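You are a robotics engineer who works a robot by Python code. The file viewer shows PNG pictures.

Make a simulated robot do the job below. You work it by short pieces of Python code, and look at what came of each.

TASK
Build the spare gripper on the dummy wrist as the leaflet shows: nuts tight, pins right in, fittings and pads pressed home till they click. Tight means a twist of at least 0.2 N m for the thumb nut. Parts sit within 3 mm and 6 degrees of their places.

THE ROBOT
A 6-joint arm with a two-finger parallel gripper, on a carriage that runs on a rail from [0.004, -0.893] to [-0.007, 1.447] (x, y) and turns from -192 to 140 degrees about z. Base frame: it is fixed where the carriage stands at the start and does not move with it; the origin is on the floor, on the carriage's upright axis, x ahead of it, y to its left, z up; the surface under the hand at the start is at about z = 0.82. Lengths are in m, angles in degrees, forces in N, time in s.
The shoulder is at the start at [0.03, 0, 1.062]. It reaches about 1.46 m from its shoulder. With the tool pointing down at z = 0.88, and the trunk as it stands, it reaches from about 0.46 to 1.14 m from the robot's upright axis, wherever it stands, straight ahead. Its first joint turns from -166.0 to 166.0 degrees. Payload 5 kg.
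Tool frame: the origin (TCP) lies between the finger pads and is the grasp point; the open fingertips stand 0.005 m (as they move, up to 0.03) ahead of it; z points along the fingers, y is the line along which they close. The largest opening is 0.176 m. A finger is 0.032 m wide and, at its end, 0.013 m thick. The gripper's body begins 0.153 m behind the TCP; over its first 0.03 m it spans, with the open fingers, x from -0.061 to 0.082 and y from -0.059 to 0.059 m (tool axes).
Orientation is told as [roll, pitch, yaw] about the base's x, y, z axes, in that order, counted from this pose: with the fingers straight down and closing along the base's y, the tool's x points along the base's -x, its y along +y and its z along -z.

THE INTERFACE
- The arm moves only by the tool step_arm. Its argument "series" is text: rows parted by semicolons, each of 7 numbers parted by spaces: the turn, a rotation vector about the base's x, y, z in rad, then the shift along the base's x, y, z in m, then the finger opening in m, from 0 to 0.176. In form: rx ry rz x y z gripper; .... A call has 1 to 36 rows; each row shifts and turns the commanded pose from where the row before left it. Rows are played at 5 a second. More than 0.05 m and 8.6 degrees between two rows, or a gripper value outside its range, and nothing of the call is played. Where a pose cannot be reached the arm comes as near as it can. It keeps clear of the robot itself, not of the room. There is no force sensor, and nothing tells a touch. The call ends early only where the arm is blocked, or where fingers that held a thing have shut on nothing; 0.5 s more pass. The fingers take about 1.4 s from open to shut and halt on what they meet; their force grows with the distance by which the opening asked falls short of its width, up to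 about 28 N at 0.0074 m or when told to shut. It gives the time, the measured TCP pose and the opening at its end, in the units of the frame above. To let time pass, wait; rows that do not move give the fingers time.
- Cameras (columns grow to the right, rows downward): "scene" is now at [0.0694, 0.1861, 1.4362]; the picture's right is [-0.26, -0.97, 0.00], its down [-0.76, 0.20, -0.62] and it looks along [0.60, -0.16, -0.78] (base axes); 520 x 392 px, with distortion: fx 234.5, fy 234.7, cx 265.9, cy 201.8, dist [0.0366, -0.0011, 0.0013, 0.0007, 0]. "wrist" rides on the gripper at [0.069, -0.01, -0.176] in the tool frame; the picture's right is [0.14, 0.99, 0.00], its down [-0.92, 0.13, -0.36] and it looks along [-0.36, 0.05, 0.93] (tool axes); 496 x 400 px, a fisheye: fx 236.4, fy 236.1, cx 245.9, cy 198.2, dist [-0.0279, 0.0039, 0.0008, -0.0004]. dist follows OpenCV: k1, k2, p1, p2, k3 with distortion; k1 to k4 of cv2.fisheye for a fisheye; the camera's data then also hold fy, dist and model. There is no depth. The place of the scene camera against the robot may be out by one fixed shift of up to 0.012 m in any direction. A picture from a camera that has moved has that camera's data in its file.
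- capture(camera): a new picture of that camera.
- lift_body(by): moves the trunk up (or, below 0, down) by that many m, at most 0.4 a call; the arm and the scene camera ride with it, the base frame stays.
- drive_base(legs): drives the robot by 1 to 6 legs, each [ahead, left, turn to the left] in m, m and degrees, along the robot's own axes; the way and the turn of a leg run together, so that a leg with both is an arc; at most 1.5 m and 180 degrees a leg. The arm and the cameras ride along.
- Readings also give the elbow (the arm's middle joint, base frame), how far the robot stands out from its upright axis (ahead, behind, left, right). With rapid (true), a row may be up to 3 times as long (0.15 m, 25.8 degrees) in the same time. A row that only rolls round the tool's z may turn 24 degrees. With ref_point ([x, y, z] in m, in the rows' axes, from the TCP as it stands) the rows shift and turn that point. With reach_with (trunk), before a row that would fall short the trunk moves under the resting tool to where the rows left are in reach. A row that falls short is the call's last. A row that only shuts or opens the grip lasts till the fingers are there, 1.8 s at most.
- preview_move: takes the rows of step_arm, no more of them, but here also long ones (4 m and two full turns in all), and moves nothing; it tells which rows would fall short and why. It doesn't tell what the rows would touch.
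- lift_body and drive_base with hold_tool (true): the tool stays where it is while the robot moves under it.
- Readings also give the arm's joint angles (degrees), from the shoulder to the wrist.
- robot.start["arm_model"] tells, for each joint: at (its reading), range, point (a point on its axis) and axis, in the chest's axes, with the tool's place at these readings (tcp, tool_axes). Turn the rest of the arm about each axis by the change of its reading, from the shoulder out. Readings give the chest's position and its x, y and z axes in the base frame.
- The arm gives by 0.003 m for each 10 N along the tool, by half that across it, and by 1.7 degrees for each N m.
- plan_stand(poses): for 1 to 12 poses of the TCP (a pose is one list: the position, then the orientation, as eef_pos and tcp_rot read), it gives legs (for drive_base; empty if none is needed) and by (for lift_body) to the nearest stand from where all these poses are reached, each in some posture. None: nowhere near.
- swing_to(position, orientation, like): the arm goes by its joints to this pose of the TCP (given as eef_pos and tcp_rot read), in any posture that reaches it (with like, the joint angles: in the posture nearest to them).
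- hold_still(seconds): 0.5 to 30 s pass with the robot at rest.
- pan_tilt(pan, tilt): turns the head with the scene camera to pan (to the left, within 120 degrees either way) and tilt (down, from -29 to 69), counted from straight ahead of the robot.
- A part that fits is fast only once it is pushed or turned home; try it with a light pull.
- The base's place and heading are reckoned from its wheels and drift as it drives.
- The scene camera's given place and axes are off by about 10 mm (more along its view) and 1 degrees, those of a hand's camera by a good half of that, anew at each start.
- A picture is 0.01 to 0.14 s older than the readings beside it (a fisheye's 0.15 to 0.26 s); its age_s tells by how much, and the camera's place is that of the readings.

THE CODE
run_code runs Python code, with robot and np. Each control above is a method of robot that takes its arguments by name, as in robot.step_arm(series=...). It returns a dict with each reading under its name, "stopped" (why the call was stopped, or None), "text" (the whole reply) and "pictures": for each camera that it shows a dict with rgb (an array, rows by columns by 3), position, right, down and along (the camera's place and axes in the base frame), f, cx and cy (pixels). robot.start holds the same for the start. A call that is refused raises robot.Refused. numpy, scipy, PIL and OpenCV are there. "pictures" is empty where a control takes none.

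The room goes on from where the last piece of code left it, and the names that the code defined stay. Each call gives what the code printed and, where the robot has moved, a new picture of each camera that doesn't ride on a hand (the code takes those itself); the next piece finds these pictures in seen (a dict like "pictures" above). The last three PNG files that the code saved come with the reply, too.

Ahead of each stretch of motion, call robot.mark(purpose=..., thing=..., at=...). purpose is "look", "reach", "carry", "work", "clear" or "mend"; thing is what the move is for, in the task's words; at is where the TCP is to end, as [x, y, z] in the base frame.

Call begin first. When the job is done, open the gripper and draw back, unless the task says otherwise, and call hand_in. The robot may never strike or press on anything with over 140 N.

Request:
begin()

```text
The code runs in /workdir/runs/start0.
t: 0.0
eef_pos: [0.7077, -0.3652, 1.1036]
tcp_rot: [0.0, -0.1, -0.1]
finger_gap: 0.1759
joint angles: [28.3, 26.9, 0.0, 91.5, 0.0, 61.6, -28.3]
elbow: [0.3229, -0.1581, 1.6197]
trunk travel left (down, up): [-0.029, 0.321]
robot x, y, heading: [0.0004, 0.0034, 0.4]
stands out: [0.774, 0.247, 1.678, 1.124]
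chest position: [-0.0011, -0.0003, 1.0632]
chest axes: [[1.0, 0.0, 0.0], [0.0, 1.0, 0.0], [0.0, 0.0, 1.0]]
head pan, tilt: [-15.0, 51.4]
at 0 s; pictures: scene
```

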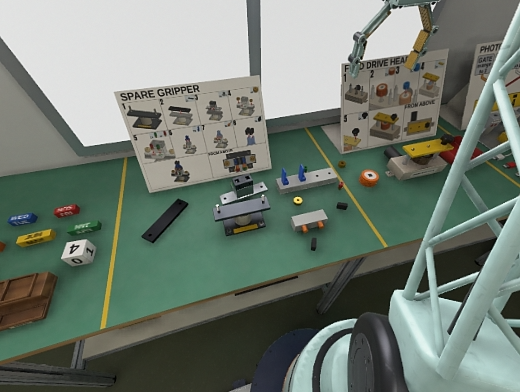

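```python
import numpy as np, cv2, json
from PIL import Image
print({k:v for k,v in robot.start.items() if k not in ('pictures',)})
s=robot.capture(camera='scene'); 
p=s['pictures']['scene']; print({k:v for k,v in p.items() if k!='rgb'})
w=robot.capture(camera='wrist')['pictures']['wrist']; print({k:v for k,v in w.items() if k!='rgb'})
def crop(p,box,sc,name):
    im=Image.fromarray(p['rgb'] if isinstance(p,dict) else p).crop(box); im=im.resize((int(im.width*sc),int(im.height*sc)),Image.LANCZOS); im.save(name)
crop(p,(100,65,290,200),6,'a.png')
crop(p,(130,145,390,270),5,'b.png')
crop(w,(0,0,496,400),2,'c.png')
```

```text
{'stopped': None, 'text': 't: 0.0\neef_pos: [0.7077, -0.3652, 1.1036]\ntcp_rot: [0.0, -0.1, -0.1]\nfinger_gap: 0.1759\njoint angles: [28.3, 26.9, 0.0, 91.5, 0.0, 61.6, -28.3]\nelbow: [0.3229, -0.1581, 1.6197]\ntrunk travel left (down, up): [-0.029, 0.321]\nrobot x, y, heading: [0.0004, 0.0034, 0.4]\nstands out: [0.774, 0.247, 1.678, 1.124]\nchest position: [-0.0011, -0.0003, 1.0632]\nchest axes: [[1.0, 0.0, 0.0], [0.0, 1.0, 0.0], [0.0, 0.0, 1.0]]\nhead pan, tilt: [-15.0, 51.4]', 't': 0.0, 'eef_pos': [0.7077, -0.3652, 1.1036], 'tcp_rot': [0.0, -0.1, -0.1], 'finger_gap': 0.1759, 'joint angles': [28.3, 26.9, 0.0, 91.5, 0.0, 61.6, -28.3], 'elbow': [0.3229, -0.1581, 1.6197], 'trunk travel left (down, up)': [-0.029, 0.321], 'robot x, y, heading': [0.0004, 0.0034, 0.4], 'stands out': [0.774, 0.247, 1.678, 1.124], 'chest position': [-0.0011, -0.0003, 1.0632], 'chest axes': [[1.0, 0.0, 0.0], [0.0, 1.0, 0.0], [0.0, 0.0, 1.0]], 'head pan, tilt': [-15.0, 51.4], 'arm_model': {'at': [28.33, 26.9, 0.0, 91.53, 0.0, 61.57, -28.33], 'range': [[-164.0, 164.0], [-84.0, 118.0], [0.0, 0.0], [2.0, 147.0], [-164.0, 164.0], [-115.0, 115.0], [-172.0, 172.0]], 'point': [[0.03,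 0.0, -0.178], [0.03, 0.0, 0.0], [0.1076, -0.0418, 0.1738], [0.3241, -0.1585, 0.5589], [0.4594, -0.2315, 0.5268], [0.707, -0.365, 0.3745], [0.707, -0.365, 0.3045]], 'axis': [[0.0, 0.0, -1.0], [0.4745, 0.8802, 0.0], [0.0, 0.0, 0.0], [0.4745, 0.8802, 0.0], [0.774, -0.4173, -0.4762], [0.4745, 0.8803, -0.0001], [-0.0001, 0.0, -1.0]], 'slides': [False, False, False, False, False, False, False], 'tcp': [0.707, -0.365, 0.0415], 'tool_axes': [[-1.0, 0.0, 0.0001], [0.0, 1.0, 0.0], [-0.0001, 0.0, -1.0]]}}
{'position': array([0.0694, 0.1861, 1.4362]), 'right': array([-0.2581, -0.9661,  0.    ]), 'down': array([-0.7553,  0.2018, -0.6236]), 'along': array([ 0.6025, -0.1609, -0.7817]), 'f': 234.5, 'cx': 265.9, 'cy': 201.8, 'fy': 234.7, 'dist': array([ 0.0366, -0.0011,  0.0013,  0.0007,  0.    ]), 'model': 'radial', 'age_s': 0.027}
{'position': array([ 0.6363, -0.3745,  1.2796]), 'right': array([-1.372e-01,  9.905e-01, -8.000e-04]), 'down': array([0.9231, 0.1281, 0.3626]), 'along': array([ 0.3593,  0.049 , -0.932 ]), 'f': 236.4, 'cx': 245.9, 'cy': 198.2, 'fy': 236.1, 'dist': array([-0.0279,  0.0039,  0.0008, -0.0004]), 'model': 'fisheye', 'age_s': 0.211}
at 0 s; pictures: a.png, b.png, c.png
```

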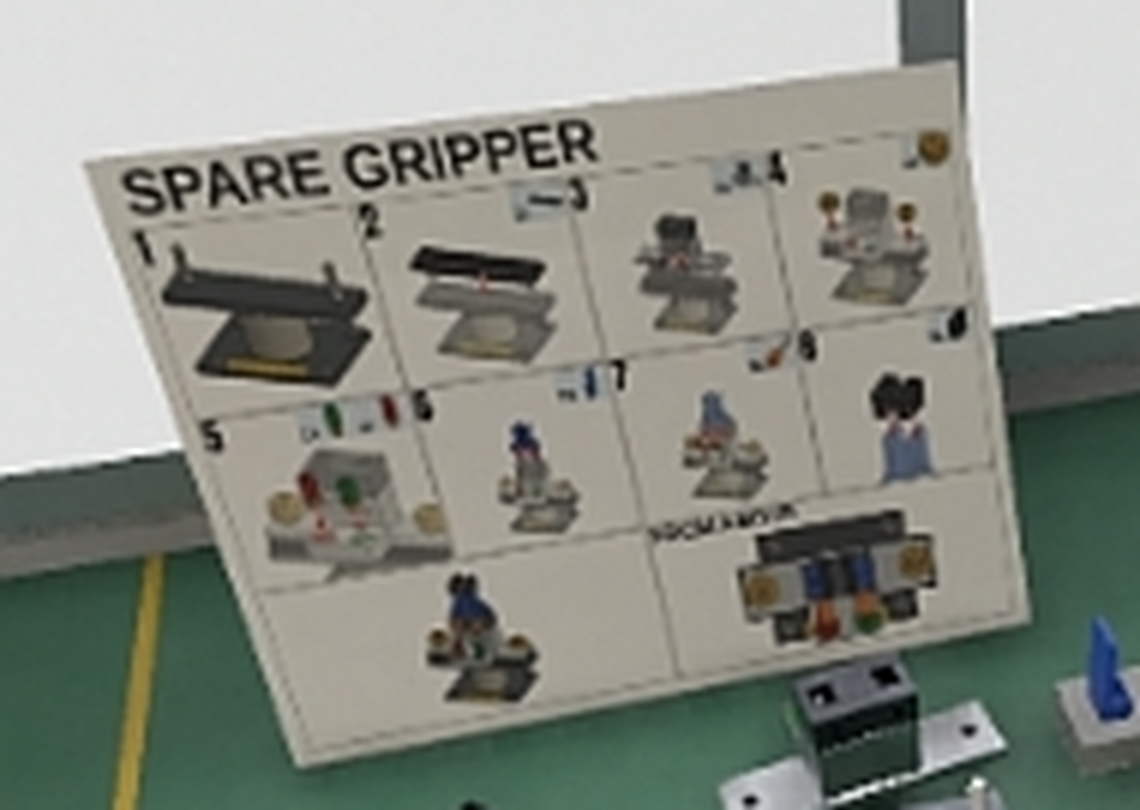

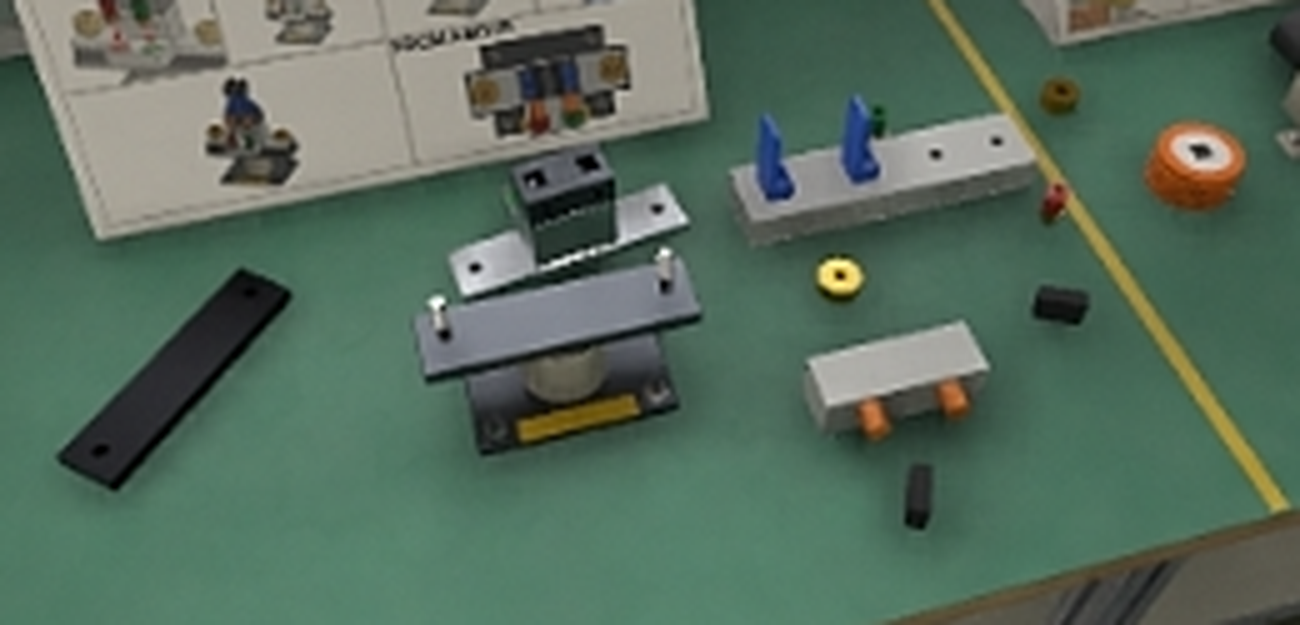

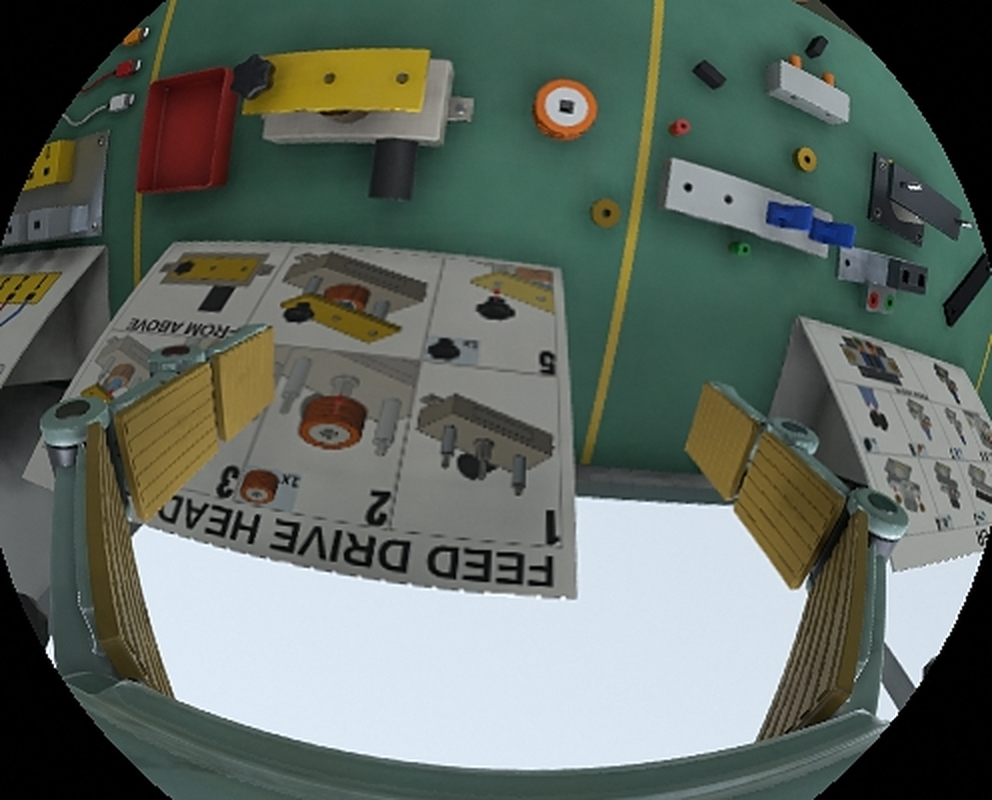

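```python
from scipy.spatial.transform import Rotation as Rot
def camR(p): 
    R=np.array([p['right'],p['down'],p['along']],float).T
    u,s_,vt=np.linalg.svd(R); return u@vt
def Kof(p): return np.array([[p['f'],0,p['cx']],[0,p['fy'],p['cy']],[0,0,1.]])
def proj(p,X):
    X=np.atleast_2d(np.array(X,float)); Xc=(X-p['position'])@camR(p)
    if p['model']=='fisheye':
        r=np.hypot(Xc[:,0],Xc[:,1]); th=np.arctan2(r,Xc[:,2]); k=p['dist']
        td=th*(1+k[0]*th**2+k[1]*th**4+k[2]*th**6+k[3]*th**8); s=td/np.maximum(r,1e-12)
        return np.c_[p['f']*Xc[:,0]*s+p['cx'],p['fy']*Xc[:,1]*s+p['cy']]
    return cv2.projectPoints(Xc.reshape(-1,1,3),np.zeros(3),np.zeros(3),Kof(p),np.array(p['dist'],float))[0].reshape(-1,2)
def ray(p,uv):
    uv=np.array(uv,float).reshape(-1,1,2)
    if p['model']=='fisheye':
        x=(uv[:,0,0]-p['cx'])/p['f']; y=(uv[:,0,1]-p['cy'])/p['fy']; td=np.hypot(x,y); th=td.copy(); k=p['dist']
        for _ in range(20): th=td/(1+k[0]*th**2+k[1]*th**4+k[2]*th**6+k[3]*th**8)
        d=np.c_[np.sin(th)*x/np.maximum(td,1e-12),np.sin(th)*y/np.maximum(td,1e-12),np.cos(th)]
    else:
        n=cv2.undistortPoints(uv,Kof(p),np.array(p['dist'],float)).reshape(-1,2); d=np.c_[n,np.ones(len(n))]; d/=np.linalg.norm(d,axis=1)[:,None]
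    return d@camR(p).T
def onz(p,uv,z):
    d=ray(p,uv); t=(z-p['position'][2])/d[:,2]; return (p['position']+d*t[:,None]).squeeze()
def tri(obs):
    A=np.zeros((3,3));b=np.zeros(3)
    for p,uv in obs:
        d=ray(p,uv)[0]; M=np.eye(3)-np.outer(d,d); A+=M; b+=M@p['position']
    X=np.linalg.solve(A,b); return X,[np.round(proj(p,X)[0]-np.array(uv),1).tolist() for p,uv in obs]
def plane_view(p,o,ex,ey,w,h,res,interp=cv2.INTER_CUBIC):
    W=int(w/res);H=int(h/res)
    u,v=np.meshgrid((np.arange(W)-W/2)*res,(np.arange(H)-H/2)*res)
    X=np.array(o)+u.reshape(-1,1)*np.array(ex)+v.reshape(-1,1)*np.array(ey)
    m=proj(p,X).reshape(H,W,2).astype(np.float32)
    return cv2.remap(p['rgb'],m[...,0],m[...,1],interp)
def top(p,cx,cy,z,w,h,res,name=None,grid=0.05,gain=1.0):
    # up in the picture = +x, left = +y
    im=plane_view(p,[cx,cy,z],[0,-1,0],[-1,0,0],w,h,res)
    if gain!=1.0: im=(255*(im/255.)**(1/gain)).astype(np.uint8)
    im=np.ascontiguousarray(im); H,W=im.shape[:2]
    if grid:
        ov=im.copy()
        for x in np.arange(np.ceil((cx-h/2)/grid),np.floor((cx+h/2)/grid)+1)*grid:
            v=int(round(H/2-(x-cx)/res)); cv2.line(ov,(0,v),(W,v),(255,255,255),1); cv2.putText(im,'%.3f'%x,(2,v-2),0,0.4,(255,255,0),1);cv2.putText(ov,'%.3f'%x,(2,v-2),0,0.4,(255,255,0),1)
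        for y in np.arange(np.ceil((cy-w/2)/grid),np.floor((cy+w/2)/grid)+1)*grid:
            u=int(round(W/2-(y-cy)/res)); cv2.line(ov,(u,0),(u,H),(255,255,255),1); cv2.putText(im,'%.3f'%y,(u+2,12),0,0.4,(255,255,0),1);cv2.putText(ov,'%.3f'%y,(u+2,12),0,0.4,(255,255,0),1)
        im=cv2.addWeighted(im,0.75,ov,0.25,0)
    if name: Image.fromarray(im).save(name)
    return im
S0=p; W0=w
top(S0,0.6,0.1,0.82,0.9,0.6,0.0008,'a.png')
top(W0,0.6,0.1,0.82,0.9,0.6,0.0008,'b.png')
for n,a,b in [('nutA',(298,200.3),(403,79.5)),('nutB',(342,163.5),(303,106)),('red',(341,183),(341.5,63)),('hole4',(329.3,173.2),(344,93.5)),('hole3',(317.2,175.8),(364,99.5))]:
    print(n,tri([(S0,a),(W0,b)]))
```

```text
nutA (array([ 0.49631266, -0.0459195 ,  0.84138125]), [[3.1, 2.0], [3.1, 4.6]])
nutB (array([ 0.61818447, -0.26267041,  0.84332733]), [[3.4, 1.5], [4.2, 5.6]])
red (array([ 0.518092  , -0.20528798,  0.85864895]), [[3.7, 1.5], [4.1, 5.5]])
hole4 (array([ 0.57536056, -0.18960997,  0.85267673]), [[3.2, 1.7], [3.8, 5.3]])
hole3 (array([ 0.57478993, -0.14393298,  0.85151892]), [[3.1, 1.9], [3.6, 5.2]])
at 0 s; pictures: a.png, b.png
```

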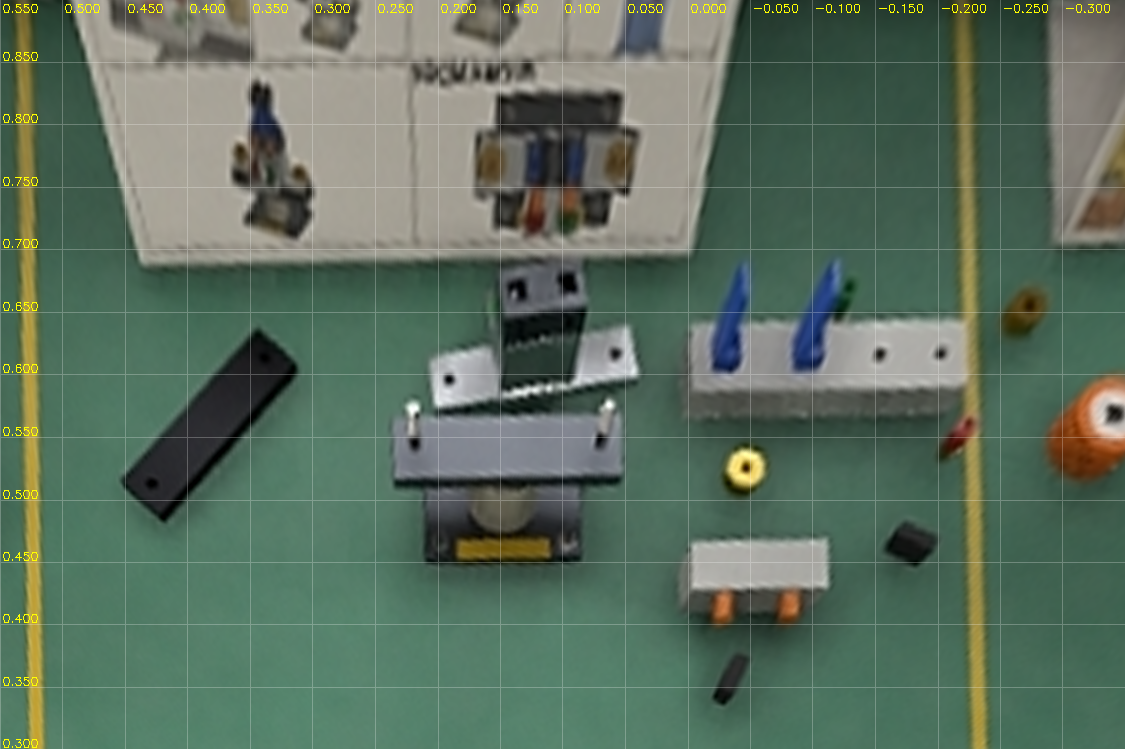

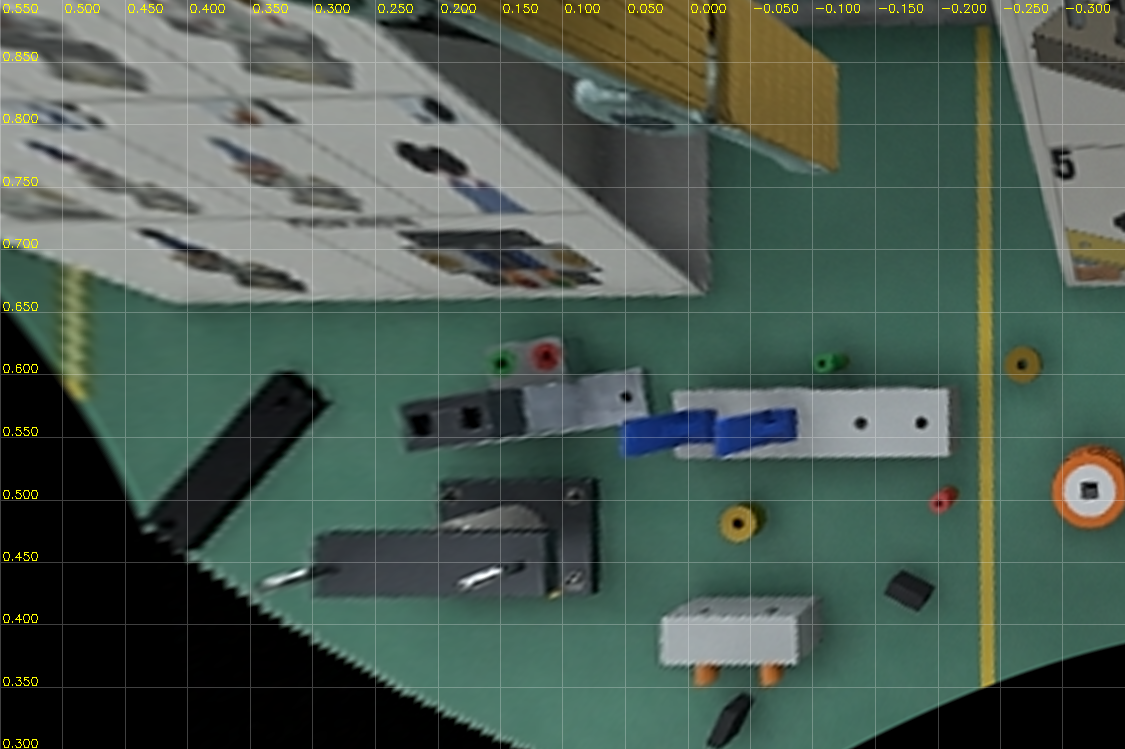

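```python
print('leaflet top right',tri([(S0,(259,75.5)),(W0,(446,285))]))
print('leaflet bottom right',tri([(S0,(271.5,168.7)),(W0,(400,158.5))]))
print('feed top left',tri([(S0,(342,64)),(W0,(288,299))]))
print(robot.plan_stand(poses=[[0.33,-0.035,0.85,0,0,0],[0.37,-0.03,0.86,0,0,0],[0.41,0.17,1.0,0,0,0],[0.44,0.17,0.94,0,0,0],[0.54,0.38,0.85,0,0,-45],[0.47,0.23,0.92,0,0,0],[0.62,-0.27,0.85,0,0,0]]))
AM=robot.start['arm_model']
def fk(q):
    T=np.eye(4)
    for i in range(7):
        ax=np.array(AM['axis'][i]); 
        if np.linalg.norm(ax)<0.5: continue
        R=Rot.from_rotvec(ax/np.linalg.norm(ax)*np.radians(q[i]-AM['at'][i])).as_matrix(); pt=np.array(AM['point'][i])
        M=np.eye(4); M[:3,:3]=R; M[:3,3]=pt-R@pt; T=T@M
    return T[:3,:3]@np.array(AM['tcp'])+T[:3,3]
for j2 in (0,10,20,25,30,35):
    print(j2,fk([0,j2,0,147,0,180-147-j2,0])+[0,0,1.063])
crop(S0,(335,0,455,85),8,'a.png')
```

```text
leaflet top right (array([0.82986666, 0.00219718, 1.08828674]), [[1.2, 3.5], [2.1, 5.0]])
leaflet bottom right (array([ 0.67278496, -0.00460538,  0.82809798]), [[2.1, 2.1], [2.4, 4.0]])
feed top left (array([ 0.8390839 , -0.2927553 ,  1.08855062]), [[1.3, 2.8], [2.9, 7.3]])
{'stopped': None, 'text': 'legs: [[-0.0015, 0.3049, 0.0]]\nby: 0.0', 'legs': [[-0.0015, 0.3049, 0.0]], 'by': 0.0, 'pictures': {}}
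0 [ 3.68954779e-01 -2.73679480e-05  1.00958667e+00]
10 [ 4.12355057e-01 -2.05826352e-05  9.46480787e-01]
20 [ 4.44137766e-01 -1.36484762e-05  8.76797245e-01]
25 [ 4.55356081e-01 -1.01914186e-05  8.40144427e-01]
30 [ 4.63337204e-01 -6.77616195e-06  8.02653344e-01]
35 [ 4.68020393e-01 -3.42869840e-06  7.64609325e-01]
at 0 s; pictures: scene, a.png
```

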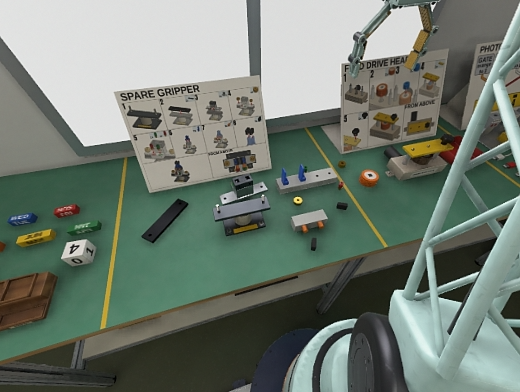

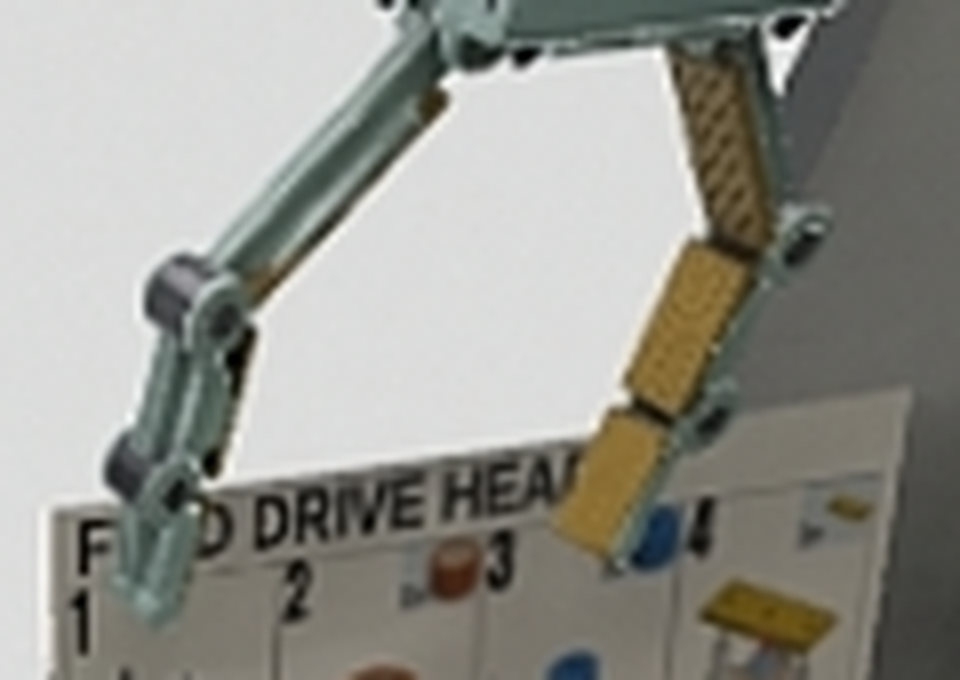

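```python
def cap(cam,n=4):
    rs=[robot.capture(camera=cam) for _ in range(n)]
    p=dict(rs[-1]['pictures'][cam]); p['rgb']=np.clip(np.mean([r['pictures'][cam]['rgb'].astype(float) for r in rs],0)+0.5,0,255).astype(np.uint8)
    p['r']={k:v for k,v in rs[-1].items() if k!='pictures'}
    return p
S0=cap('scene'); W0=cap('wrist'); print(W0['r'])
robot.mark(purpose='reach',thing='spare gripper parts',at=[0.706,-0.025,1.104])
r=robot.drive_base(legs=[[0,0.34,0]]); print(r['text'])
r=robot.pan_tilt(pan=-46,tilt=42); print(r['text'])
last=r
S1=cap('scene'); W1=cap('wrist')
def show(p,name,sc=2,box=None,flip=True,gain=1.0):
    a=p['rgb']
    if gain!=1.0: a=(255*(a/255.)**(1/gain)).astype(np.uint8)
    im=Image.fromarray(a)
    if box: im=im.crop(box)
    im=im.resize((int(im.width*sc),int(im.height*sc)),Image.BICUBIC)
    if flip: im=im.rotate(180)
    im.save(name)
show(W1,'a.png',2.5)
```

```text
{'stopped': None, 'text': 'taken', 'taken': ''}
t: 2.4
eef_pos: [0.7062, -0.0414, 1.1039]
tcp_rot: [-0.1, -0.1, -0.1]
finger_gap: 0.1759
joint angles: [28.3, 26.9, 0.0, 91.6, -0.1, 61.6, -28.3]
elbow: [0.3232, 0.1678, 1.622]
trunk travel left (down, up): [-0.029, 0.321]
robot x, y, heading: [-0.0035, 0.326, 0.2]
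stands out: [0.774, 0.247, 1.353, 1.449]
chest position: [-0.0024, 0.3248, 1.0627]
chest axes: [[1.0, 0.0001, 0.0001], [-0.0001, 1.0, 0.0], [-0.0001, 0.0, 1.0]]
head pan, tilt: [-15.0, 51.4]
t: 3.8
eef_pos: [0.7041, -0.0391, 1.104]
tcp_rot: [0.0, -0.1, -0.1]
finger_gap: 0.1759
joint angles: [28.3, 26.9, 0.0, 91.5, 0.0, 61.6, -28.3]
elbow: [0.3232, 0.1678, 1.622]
trunk travel left (down, up): [-0.029, 0.321]
robot x, y, heading: [0.0006, 0.3233, -0.1]
stands out: [0.774, 0.247, 1.352, 1.449]
chest position: [-0.0018, 0.3256, 1.0616]
chest axes: [[1.0, 0.0001, 0.0], [-0.0001, 1.0, 0.0], [0.0, 0.0, 1.0]]
head pan, tilt: [-46.0, 42.1]
at 4 s; pictures: scene, a.png
```

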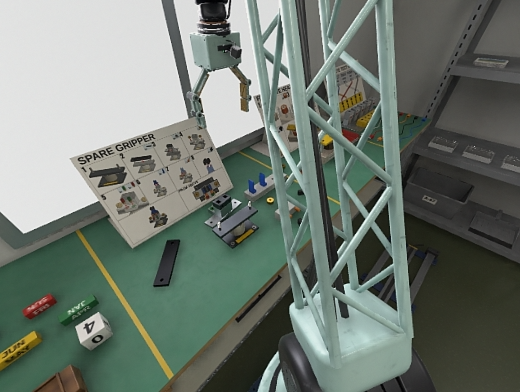

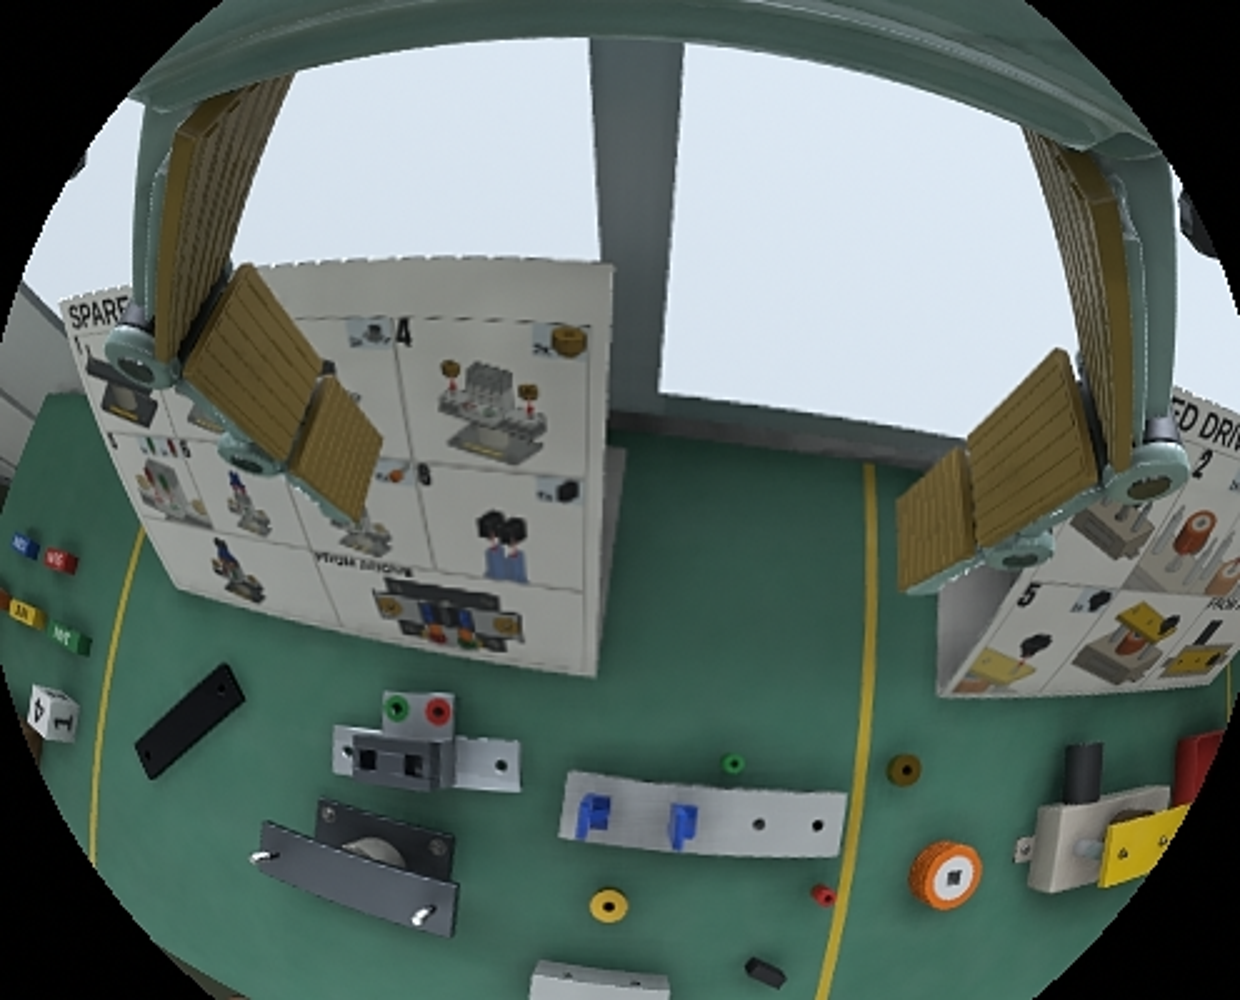

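```python
R0=np.diag([-1.,1,-1])
CH=np.array([-0.002,0.325,1.062])
cmd=dict(p=CH+np.array(AM['tcp']),R=R0.copy(),g=0.176)
def Rof(yaw=0,pitch=0,roll=0):
    # yaw about base z applied last; pitch/roll in the unyawed axes
    return Rot.from_euler('xyz',[roll,pitch,yaw],degrees=True).as_matrix()@R0
def fkT(q):
    T=np.eye(4)
    for i in range(7):
        ax=np.array(AM['axis'][i])
        if np.linalg.norm(ax)<0.5: continue
        R=Rot.from_rotvec(ax/np.linalg.norm(ax)*np.radians(q[i]-AM['at'][i])).as_matrix(); pt=np.array(AM['point'][i])
        M=np.eye(4); M[:3,:3]=R; M[:3,3]=pt-R@pt; T=T@M
    return T[:3,:3]@np.array(AM['tcp'])+T[:3,3]+CH, T[:3,:3]@R0
LOG=[]
def report(r):
    pf,Rf=fkT(r['joint angles'])
    e=Rot.from_matrix(Rf@cmd['R'].T).as_rotvec(degrees=True)
    print('t',r['t'],'cmd',np.round(cmd['p'],4),'| eef-cmd mm',np.round((np.array(r['eef_pos'])-cmd['p'])*1e3,1),'fk-cmd',np.round((pf-cmd['p'])*1e3,1),'rot err',np.round(e,2),'rot',r['tcp_rot'],'gap',r['finger_gap'],'q',r['joint angles'],'trunk',r['trunk travel left (down, up)'][0],'stopped',r['stopped'])
def play(poses,quiet=False):
    # poses: list of (p,R,g)
    global last
    for k in range(0,len(poses),36):
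        rows=[];p0=cmd['p'].copy();Rp=cmd['R'].copy()
        for p_,R_,g_ in poses[k:k+36]:
            rv=np.round(Rot.from_matrix(R_@Rp.T).as_rotvec(),6); d=np.round(p_-p0,6)
            rows.append(' '.join('%.6f'%v for v in [*rv,*d,g_])); p0=p0+d; Rp=Rot.from_rotvec(rv).as_matrix()@Rp
        r=robot.step_arm(series=';'.join(rows)); last=r
        cmd.update(p=p0,R=Rp,g=g_)
        LOG.append((dict(cmd),{k:v for k,v in r.items() if k!='pictures'}))
        if not quiet or r['stopped']: report(r)
        if r['stopped']: print(r['text']); raise RuntimeError('stopped')
    return r
from scipy.interpolate import CubicSpline, PchipInterpolator
cmd['e']=np.array([0.,0,0])
def path(wps,v=0.035,w=7.0,nmin=2):
    # wps: list of (pos, (yaw,pitch,roll) or yaw or None, gap or None); one flowing path through them
    K=[np.r_[cmd['p'],cmd['e'],cmd['g']]]
    for p_,e_,g_ in wps:
        e_=K[-1][3:6] if e_ is None else (np.r_[e_,0,0] if np.isscalar(e_) else np.array(e_,float))
        K.append(np.r_[K[-1][:3] if p_ is None else p_,e_,K[-1][6] if g_ is None else g_])
    K=np.array(K); d=np.diff(K,axis=0)
    c=np.maximum.reduce([np.linalg.norm(d[:,:3],axis=1)/v,np.linalg.norm(d[:,3:6],axis=1)/w,np.full(len(d),0.3)])
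    s=np.r_[0,np.cumsum(c)]; f=PchipInterpolator(s,K); n=max(nmin,int(np.ceil(s[-1]+1.5)))
    while True:
        vel=np.minimum(1,np.minimum(np.arange(n)+0.7,n-np.arange(n)-0.3)/2.5); ss=np.cumsum(vel)/vel.sum()*s[-1]
        Q=f(np.r_[0,ss]); dd=np.diff(Q,axis=0)
        if np.linalg.norm(dd[:,:3],axis=1).max()<0.049 and np.linalg.norm(dd[:,3:6],axis=1).max()<8.4: break
        n+=1
    out=[]
    for q,s_ in zip(Q[1:],ss):
        i=min(len(K)-1,np.searchsorted(s,s_-1e-9)); out.append((q[:3],Rof(*q[3:6]),K[i,6]))
    return out,K[-1,3:6]
def go(*wps,v=0.035,w=7.0,nmin=2,quiet=False):
    P,e=path(wps,v,w,nmin); cmd['e']=e; return play(P,quiet)
def grip(g): return play([(cmd['p'],cmd['R'],g)])
V={}
def snap(name,n=4):
    robot.capture(camera='wrist'); import time; time.sleep(0.3)
    p=cap('wrist',n); p['cmd']={k:np.copy(v) for k,v in cmd.items()}; p['last']={k:v for k,v in last.items() if k!='pictures'}; p['given']={k:p[k] for k in('position','right','down','along')}
    V[name]=p; return p
snap('w1')
print(V['w1']['position']-np.array(last['eef_pos']), W0['position']-np.array(robot.start['eef_pos']))
robot.mark(purpose='look',thing='leaflet',at=[0.68,0.11,0.99])
go(([0.68,0.11,0.99],0,None))
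snap('w2'); print(V['w2']['position']-np.array(last['eef_pos'])); print(list(last['pictures']))
show(V['w2'],'a.png',3)
```

```text
[-0.0678 -0.0094  0.1761] [-0.0714 -0.0093  0.176 ]
t 5.6 cmd [0.68 0.11 0.99] | eef-cmd mm [0.  0.4 1. ] fk-cmd [-0.1 -0.7  1.5] rot err [-0.23 -0.03 -0.08] rot [-0.2, 0.0, 0.0] gap 0.1756 q [18.2, 25.8, 0.0, 109.5, -0.3, 44.6, -17.9] trunk -0.029 stopped None
[-0.0694 -0.0079  0.177 ]
[]
at 6 s; pictures: scene, a.png
```

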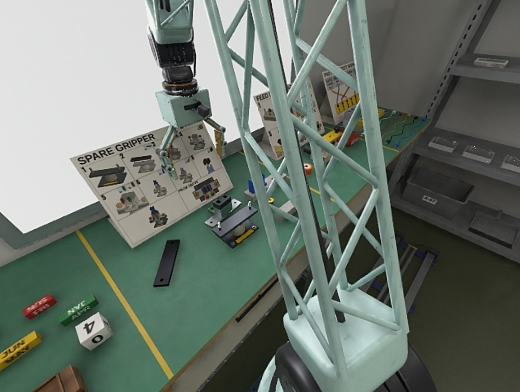

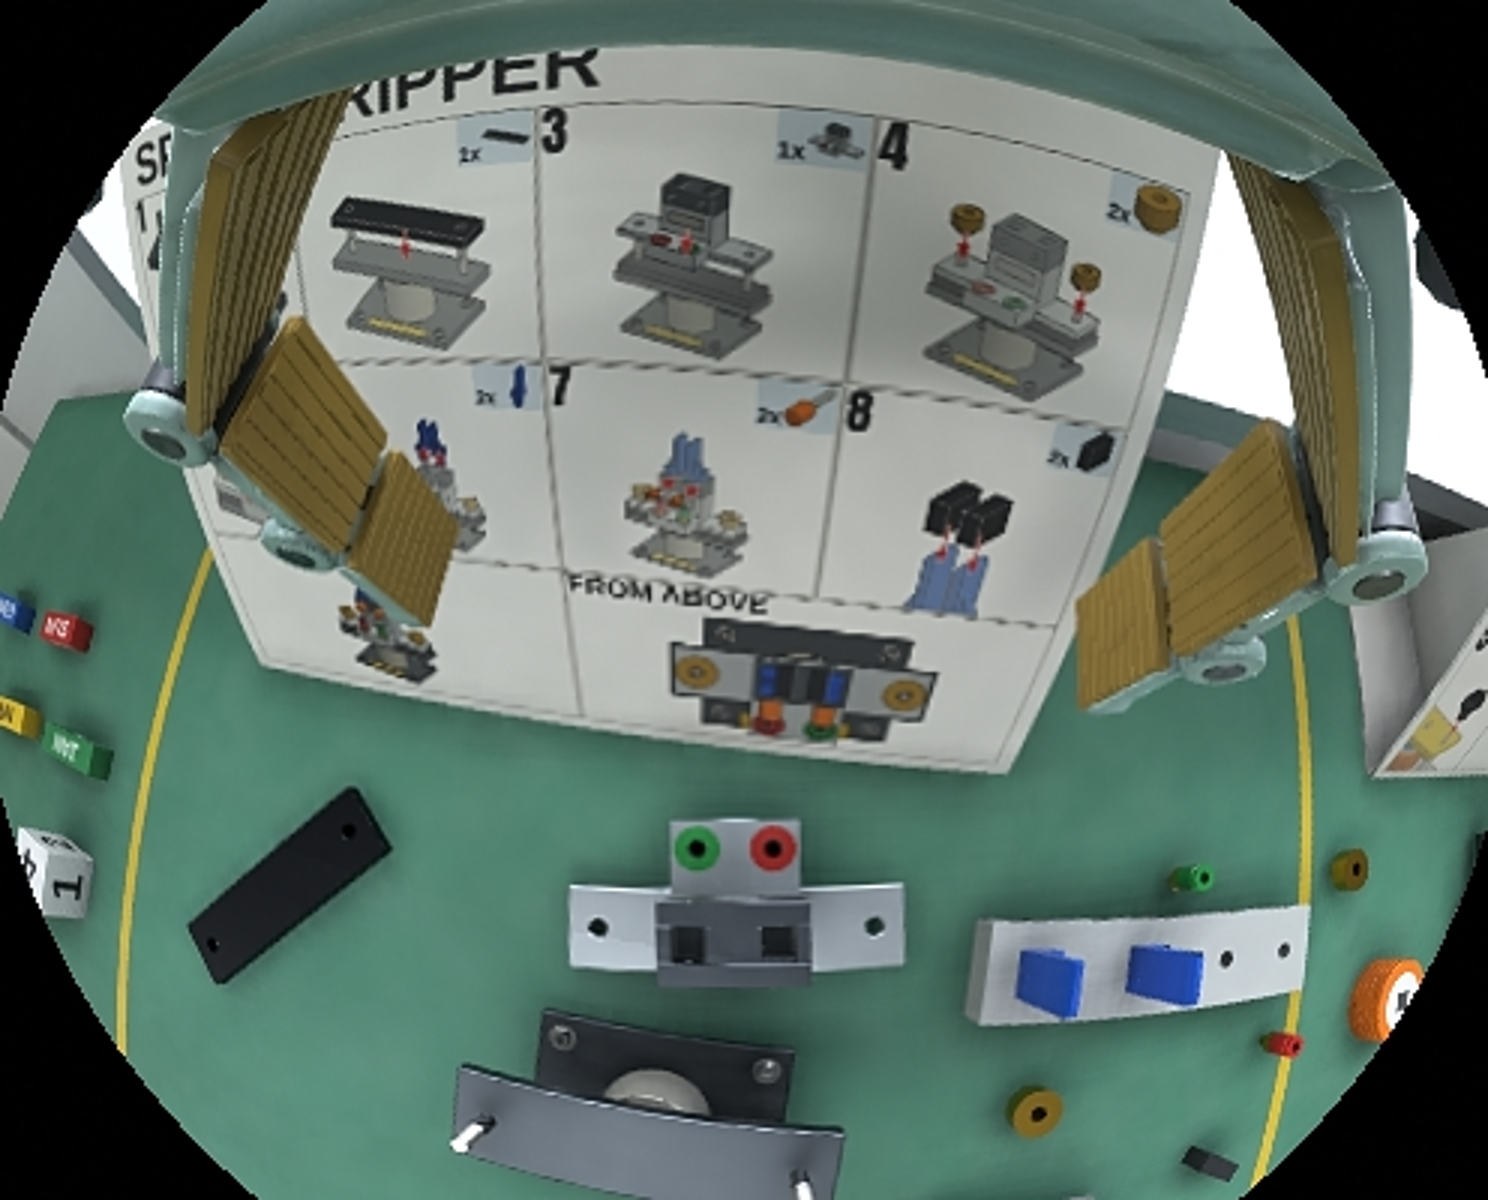

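```python
robot.mark(purpose='look',thing='leaflet',at=[0.69,0.28,0.93])
go(([0.69,0.28,0.93],(-8,-15,0),None))
snap('w3')
show(V['w3'],'a.png',3)
def leaf(p,name,yc=0.215,sc=0.16,w=0.46,h=0.33,res=0.00032):
    ey=-np.array([0.155,0,0.268]); ey/=np.linalg.norm(ey)
    Image.fromarray(plane_view(p,np.array([0.668,yc,0.82])-ey*sc,[0,-1,0],ey,w,h,res)).save(name)
leaf(V['w3'],'b.png',0.31,0.10,0.26,0.2,0.0002)
leaf(V['w2'],'c.png',0.10,0.10,0.26,0.2,0.0002)
```

```text
t 7.7 cmd [0.69 0.28 0.93] | eef-cmd mm [-1.   1.   0.3] fk-cmd [-2.2  0.1 -0.6] rot err [-0.1   0.19 -0.07] rot [-0.1, -14.9, -7.9] gap 0.176 q [3.2, 23.9, 0.0, 126.4, -5.3, 15.0, 9.8] trunk -0.029 stopped None
at 8 s; pictures: scene, a.png, b.png, c.png
```

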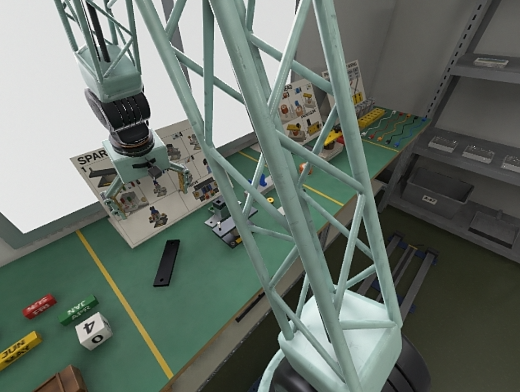

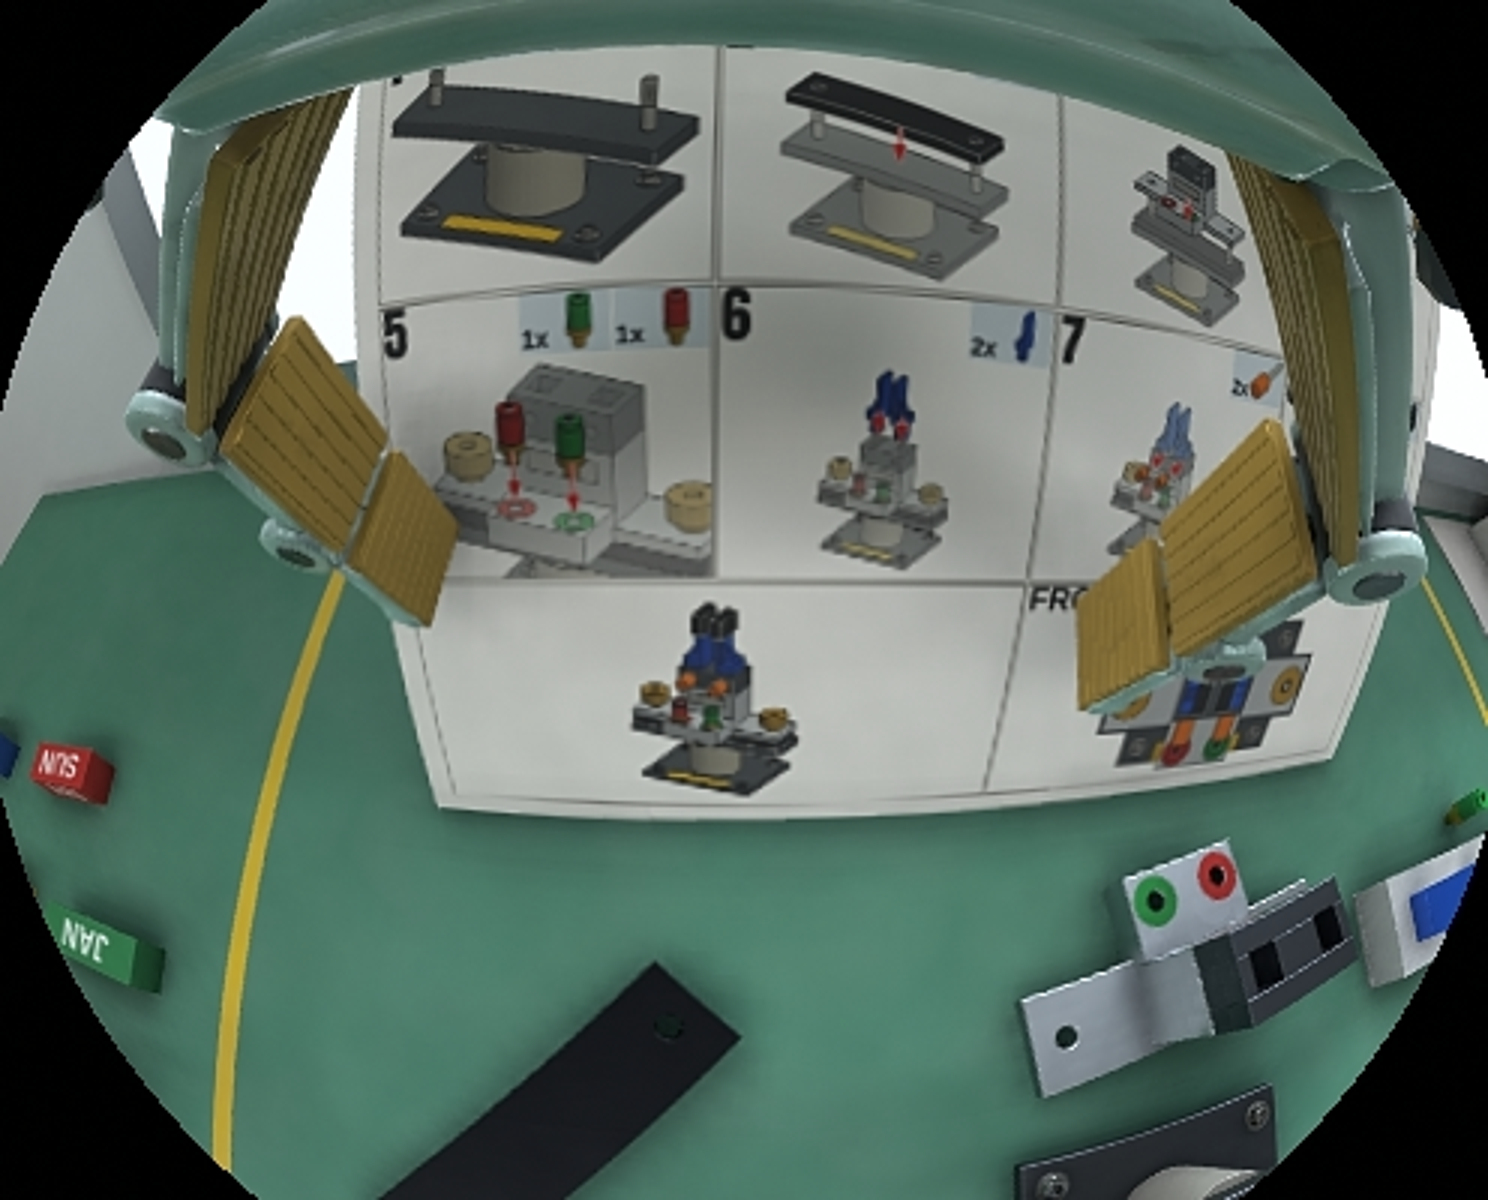

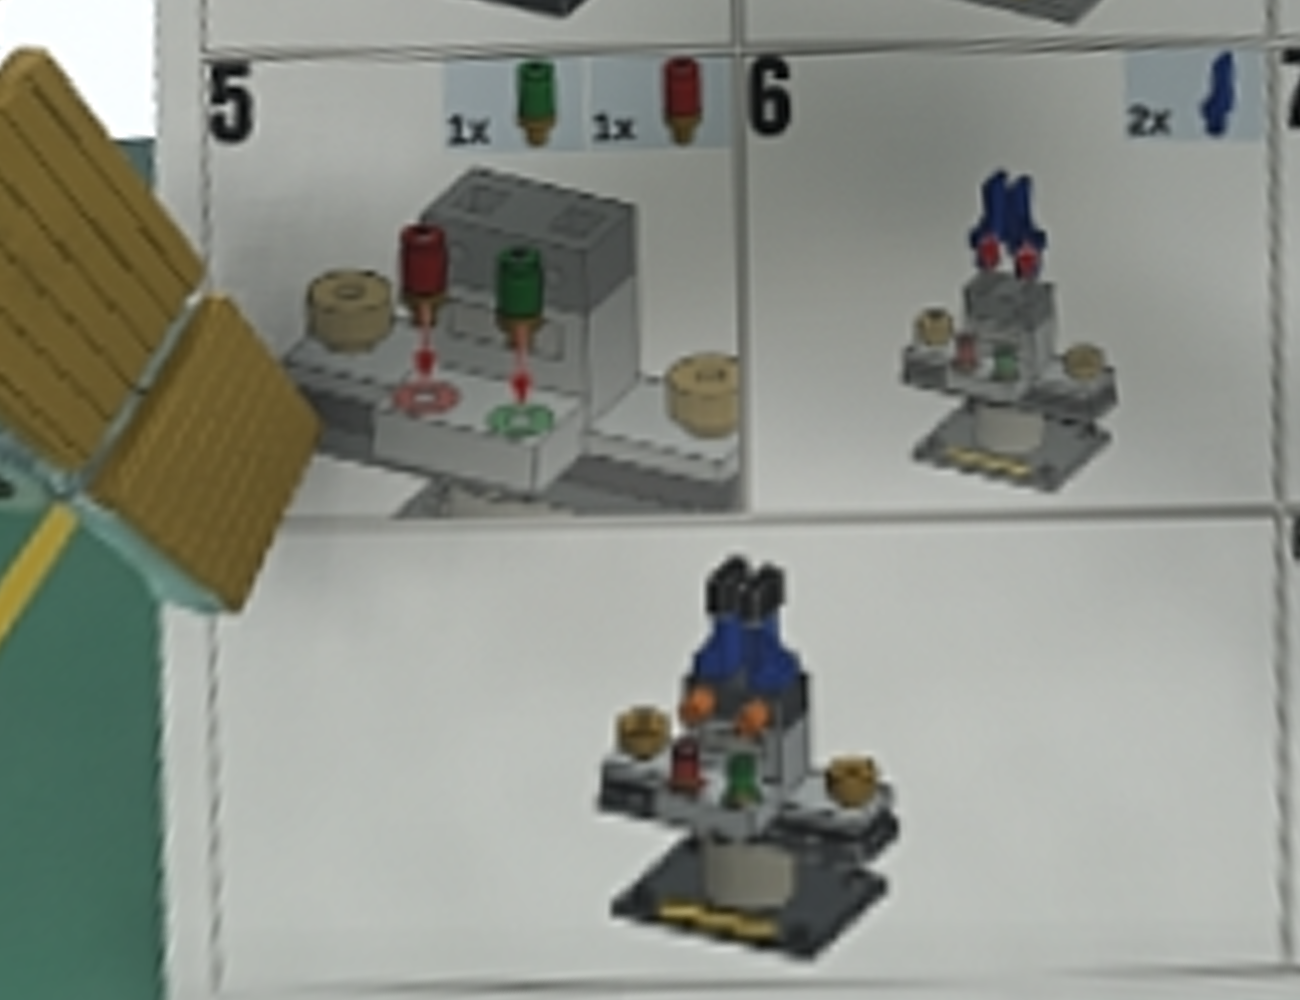

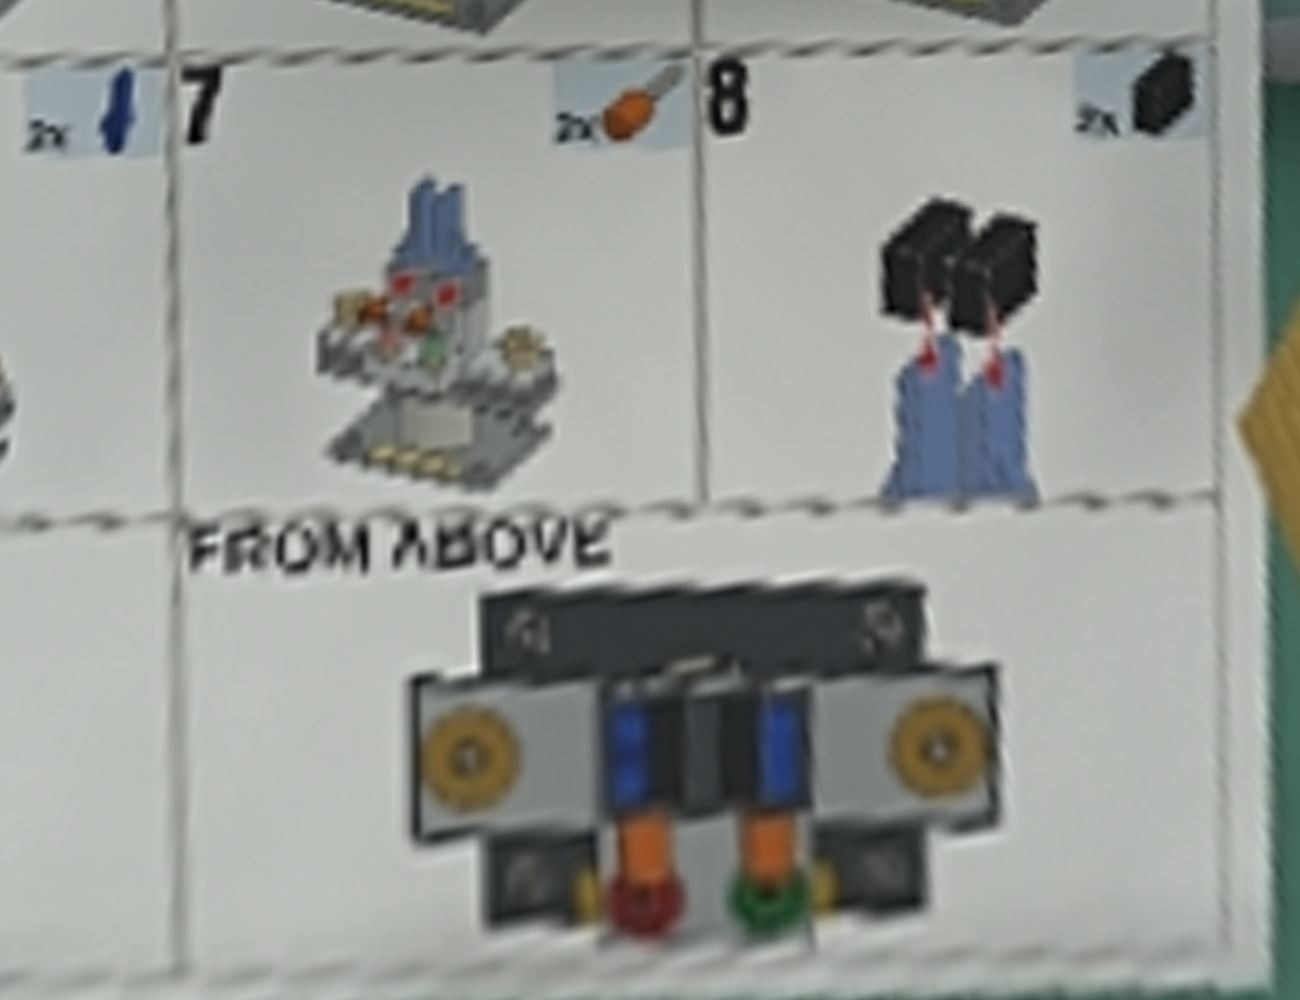

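```python
robot.mark(purpose='reach',thing='spacer plate',at=[0.535,0.375,0.93])
go(([0.535,0.375,0.93],-42,0.065))
snap('w4')
show(V['w4'],'a.png',3)
for k in V: print(k,V[k]['position'],V[k]['right'],V[k]['down'],V[k]['along'], 'in tool',V[k]['cmd']['R'].T@(V[k]['position']-V[k]['cmd']['p']), Rot.from_matrix(V[k]['cmd']['R'].T@camR(V[k])).as_euler('ZYX',degrees=True))
```

```text
t 9.7 cmd [0.535 0.375 0.93 ] | eef-cmd mm [-1.4  0.6  1.4] fk-cmd [-1.  -1.2  0.3] rot err [-0.11 -0.31 -0.03] rot [0.1, -0.4, -42.0] gap 0.0642 q [-5.6, 18.9, 0.0, 134.1, -0.3, 26.7, 47.9] trunk -0.029 stopped None
w1 [ 0.6363 -0.0485  1.2801] [-1.387e-01  9.904e-01 -1.000e-04] [0.9229 0.1292 0.3627] [ 0.3593  0.0502 -0.9319] in tool [ 0.0687 -0.0085 -0.1766] [ 8.20303495e+01 -5.49963956e-03 -2.12686323e+01]
w2 [0.6106 0.1025 1.168 ] [-0.1386  0.9903 -0.0043] [0.9233 0.1308 0.3611] [ 0.3582  0.0462 -0.9325] in tool [ 0.0694 -0.0075 -0.178 ] [ 82.03133827  -0.24340184 -21.16937644]
w3 [0.5763 0.2879 1.0835] [ 0.007   0.9993 -0.0378] [0.8086 0.0166 0.5881] [ 0.5883 -0.0347 -0.8079] in tool [ 0.07009017 -0.00800083 -0.17769554] [ 82.10113634  -0.13309867 -21.1873803 ]
w4 [0.4756 0.4149 1.1062] [ 0.5593  0.8289 -0.    ] [ 0.7708 -0.5201  0.3679] [ 0.3049 -0.2059 -0.9299] in tool [ 0.07084113 -0.01009487 -0.1762    ] [ 8.20110431e+01 -3.70246233e-03 -2.15861785e+01]
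at 10 s; pictures: scene, a.png
```

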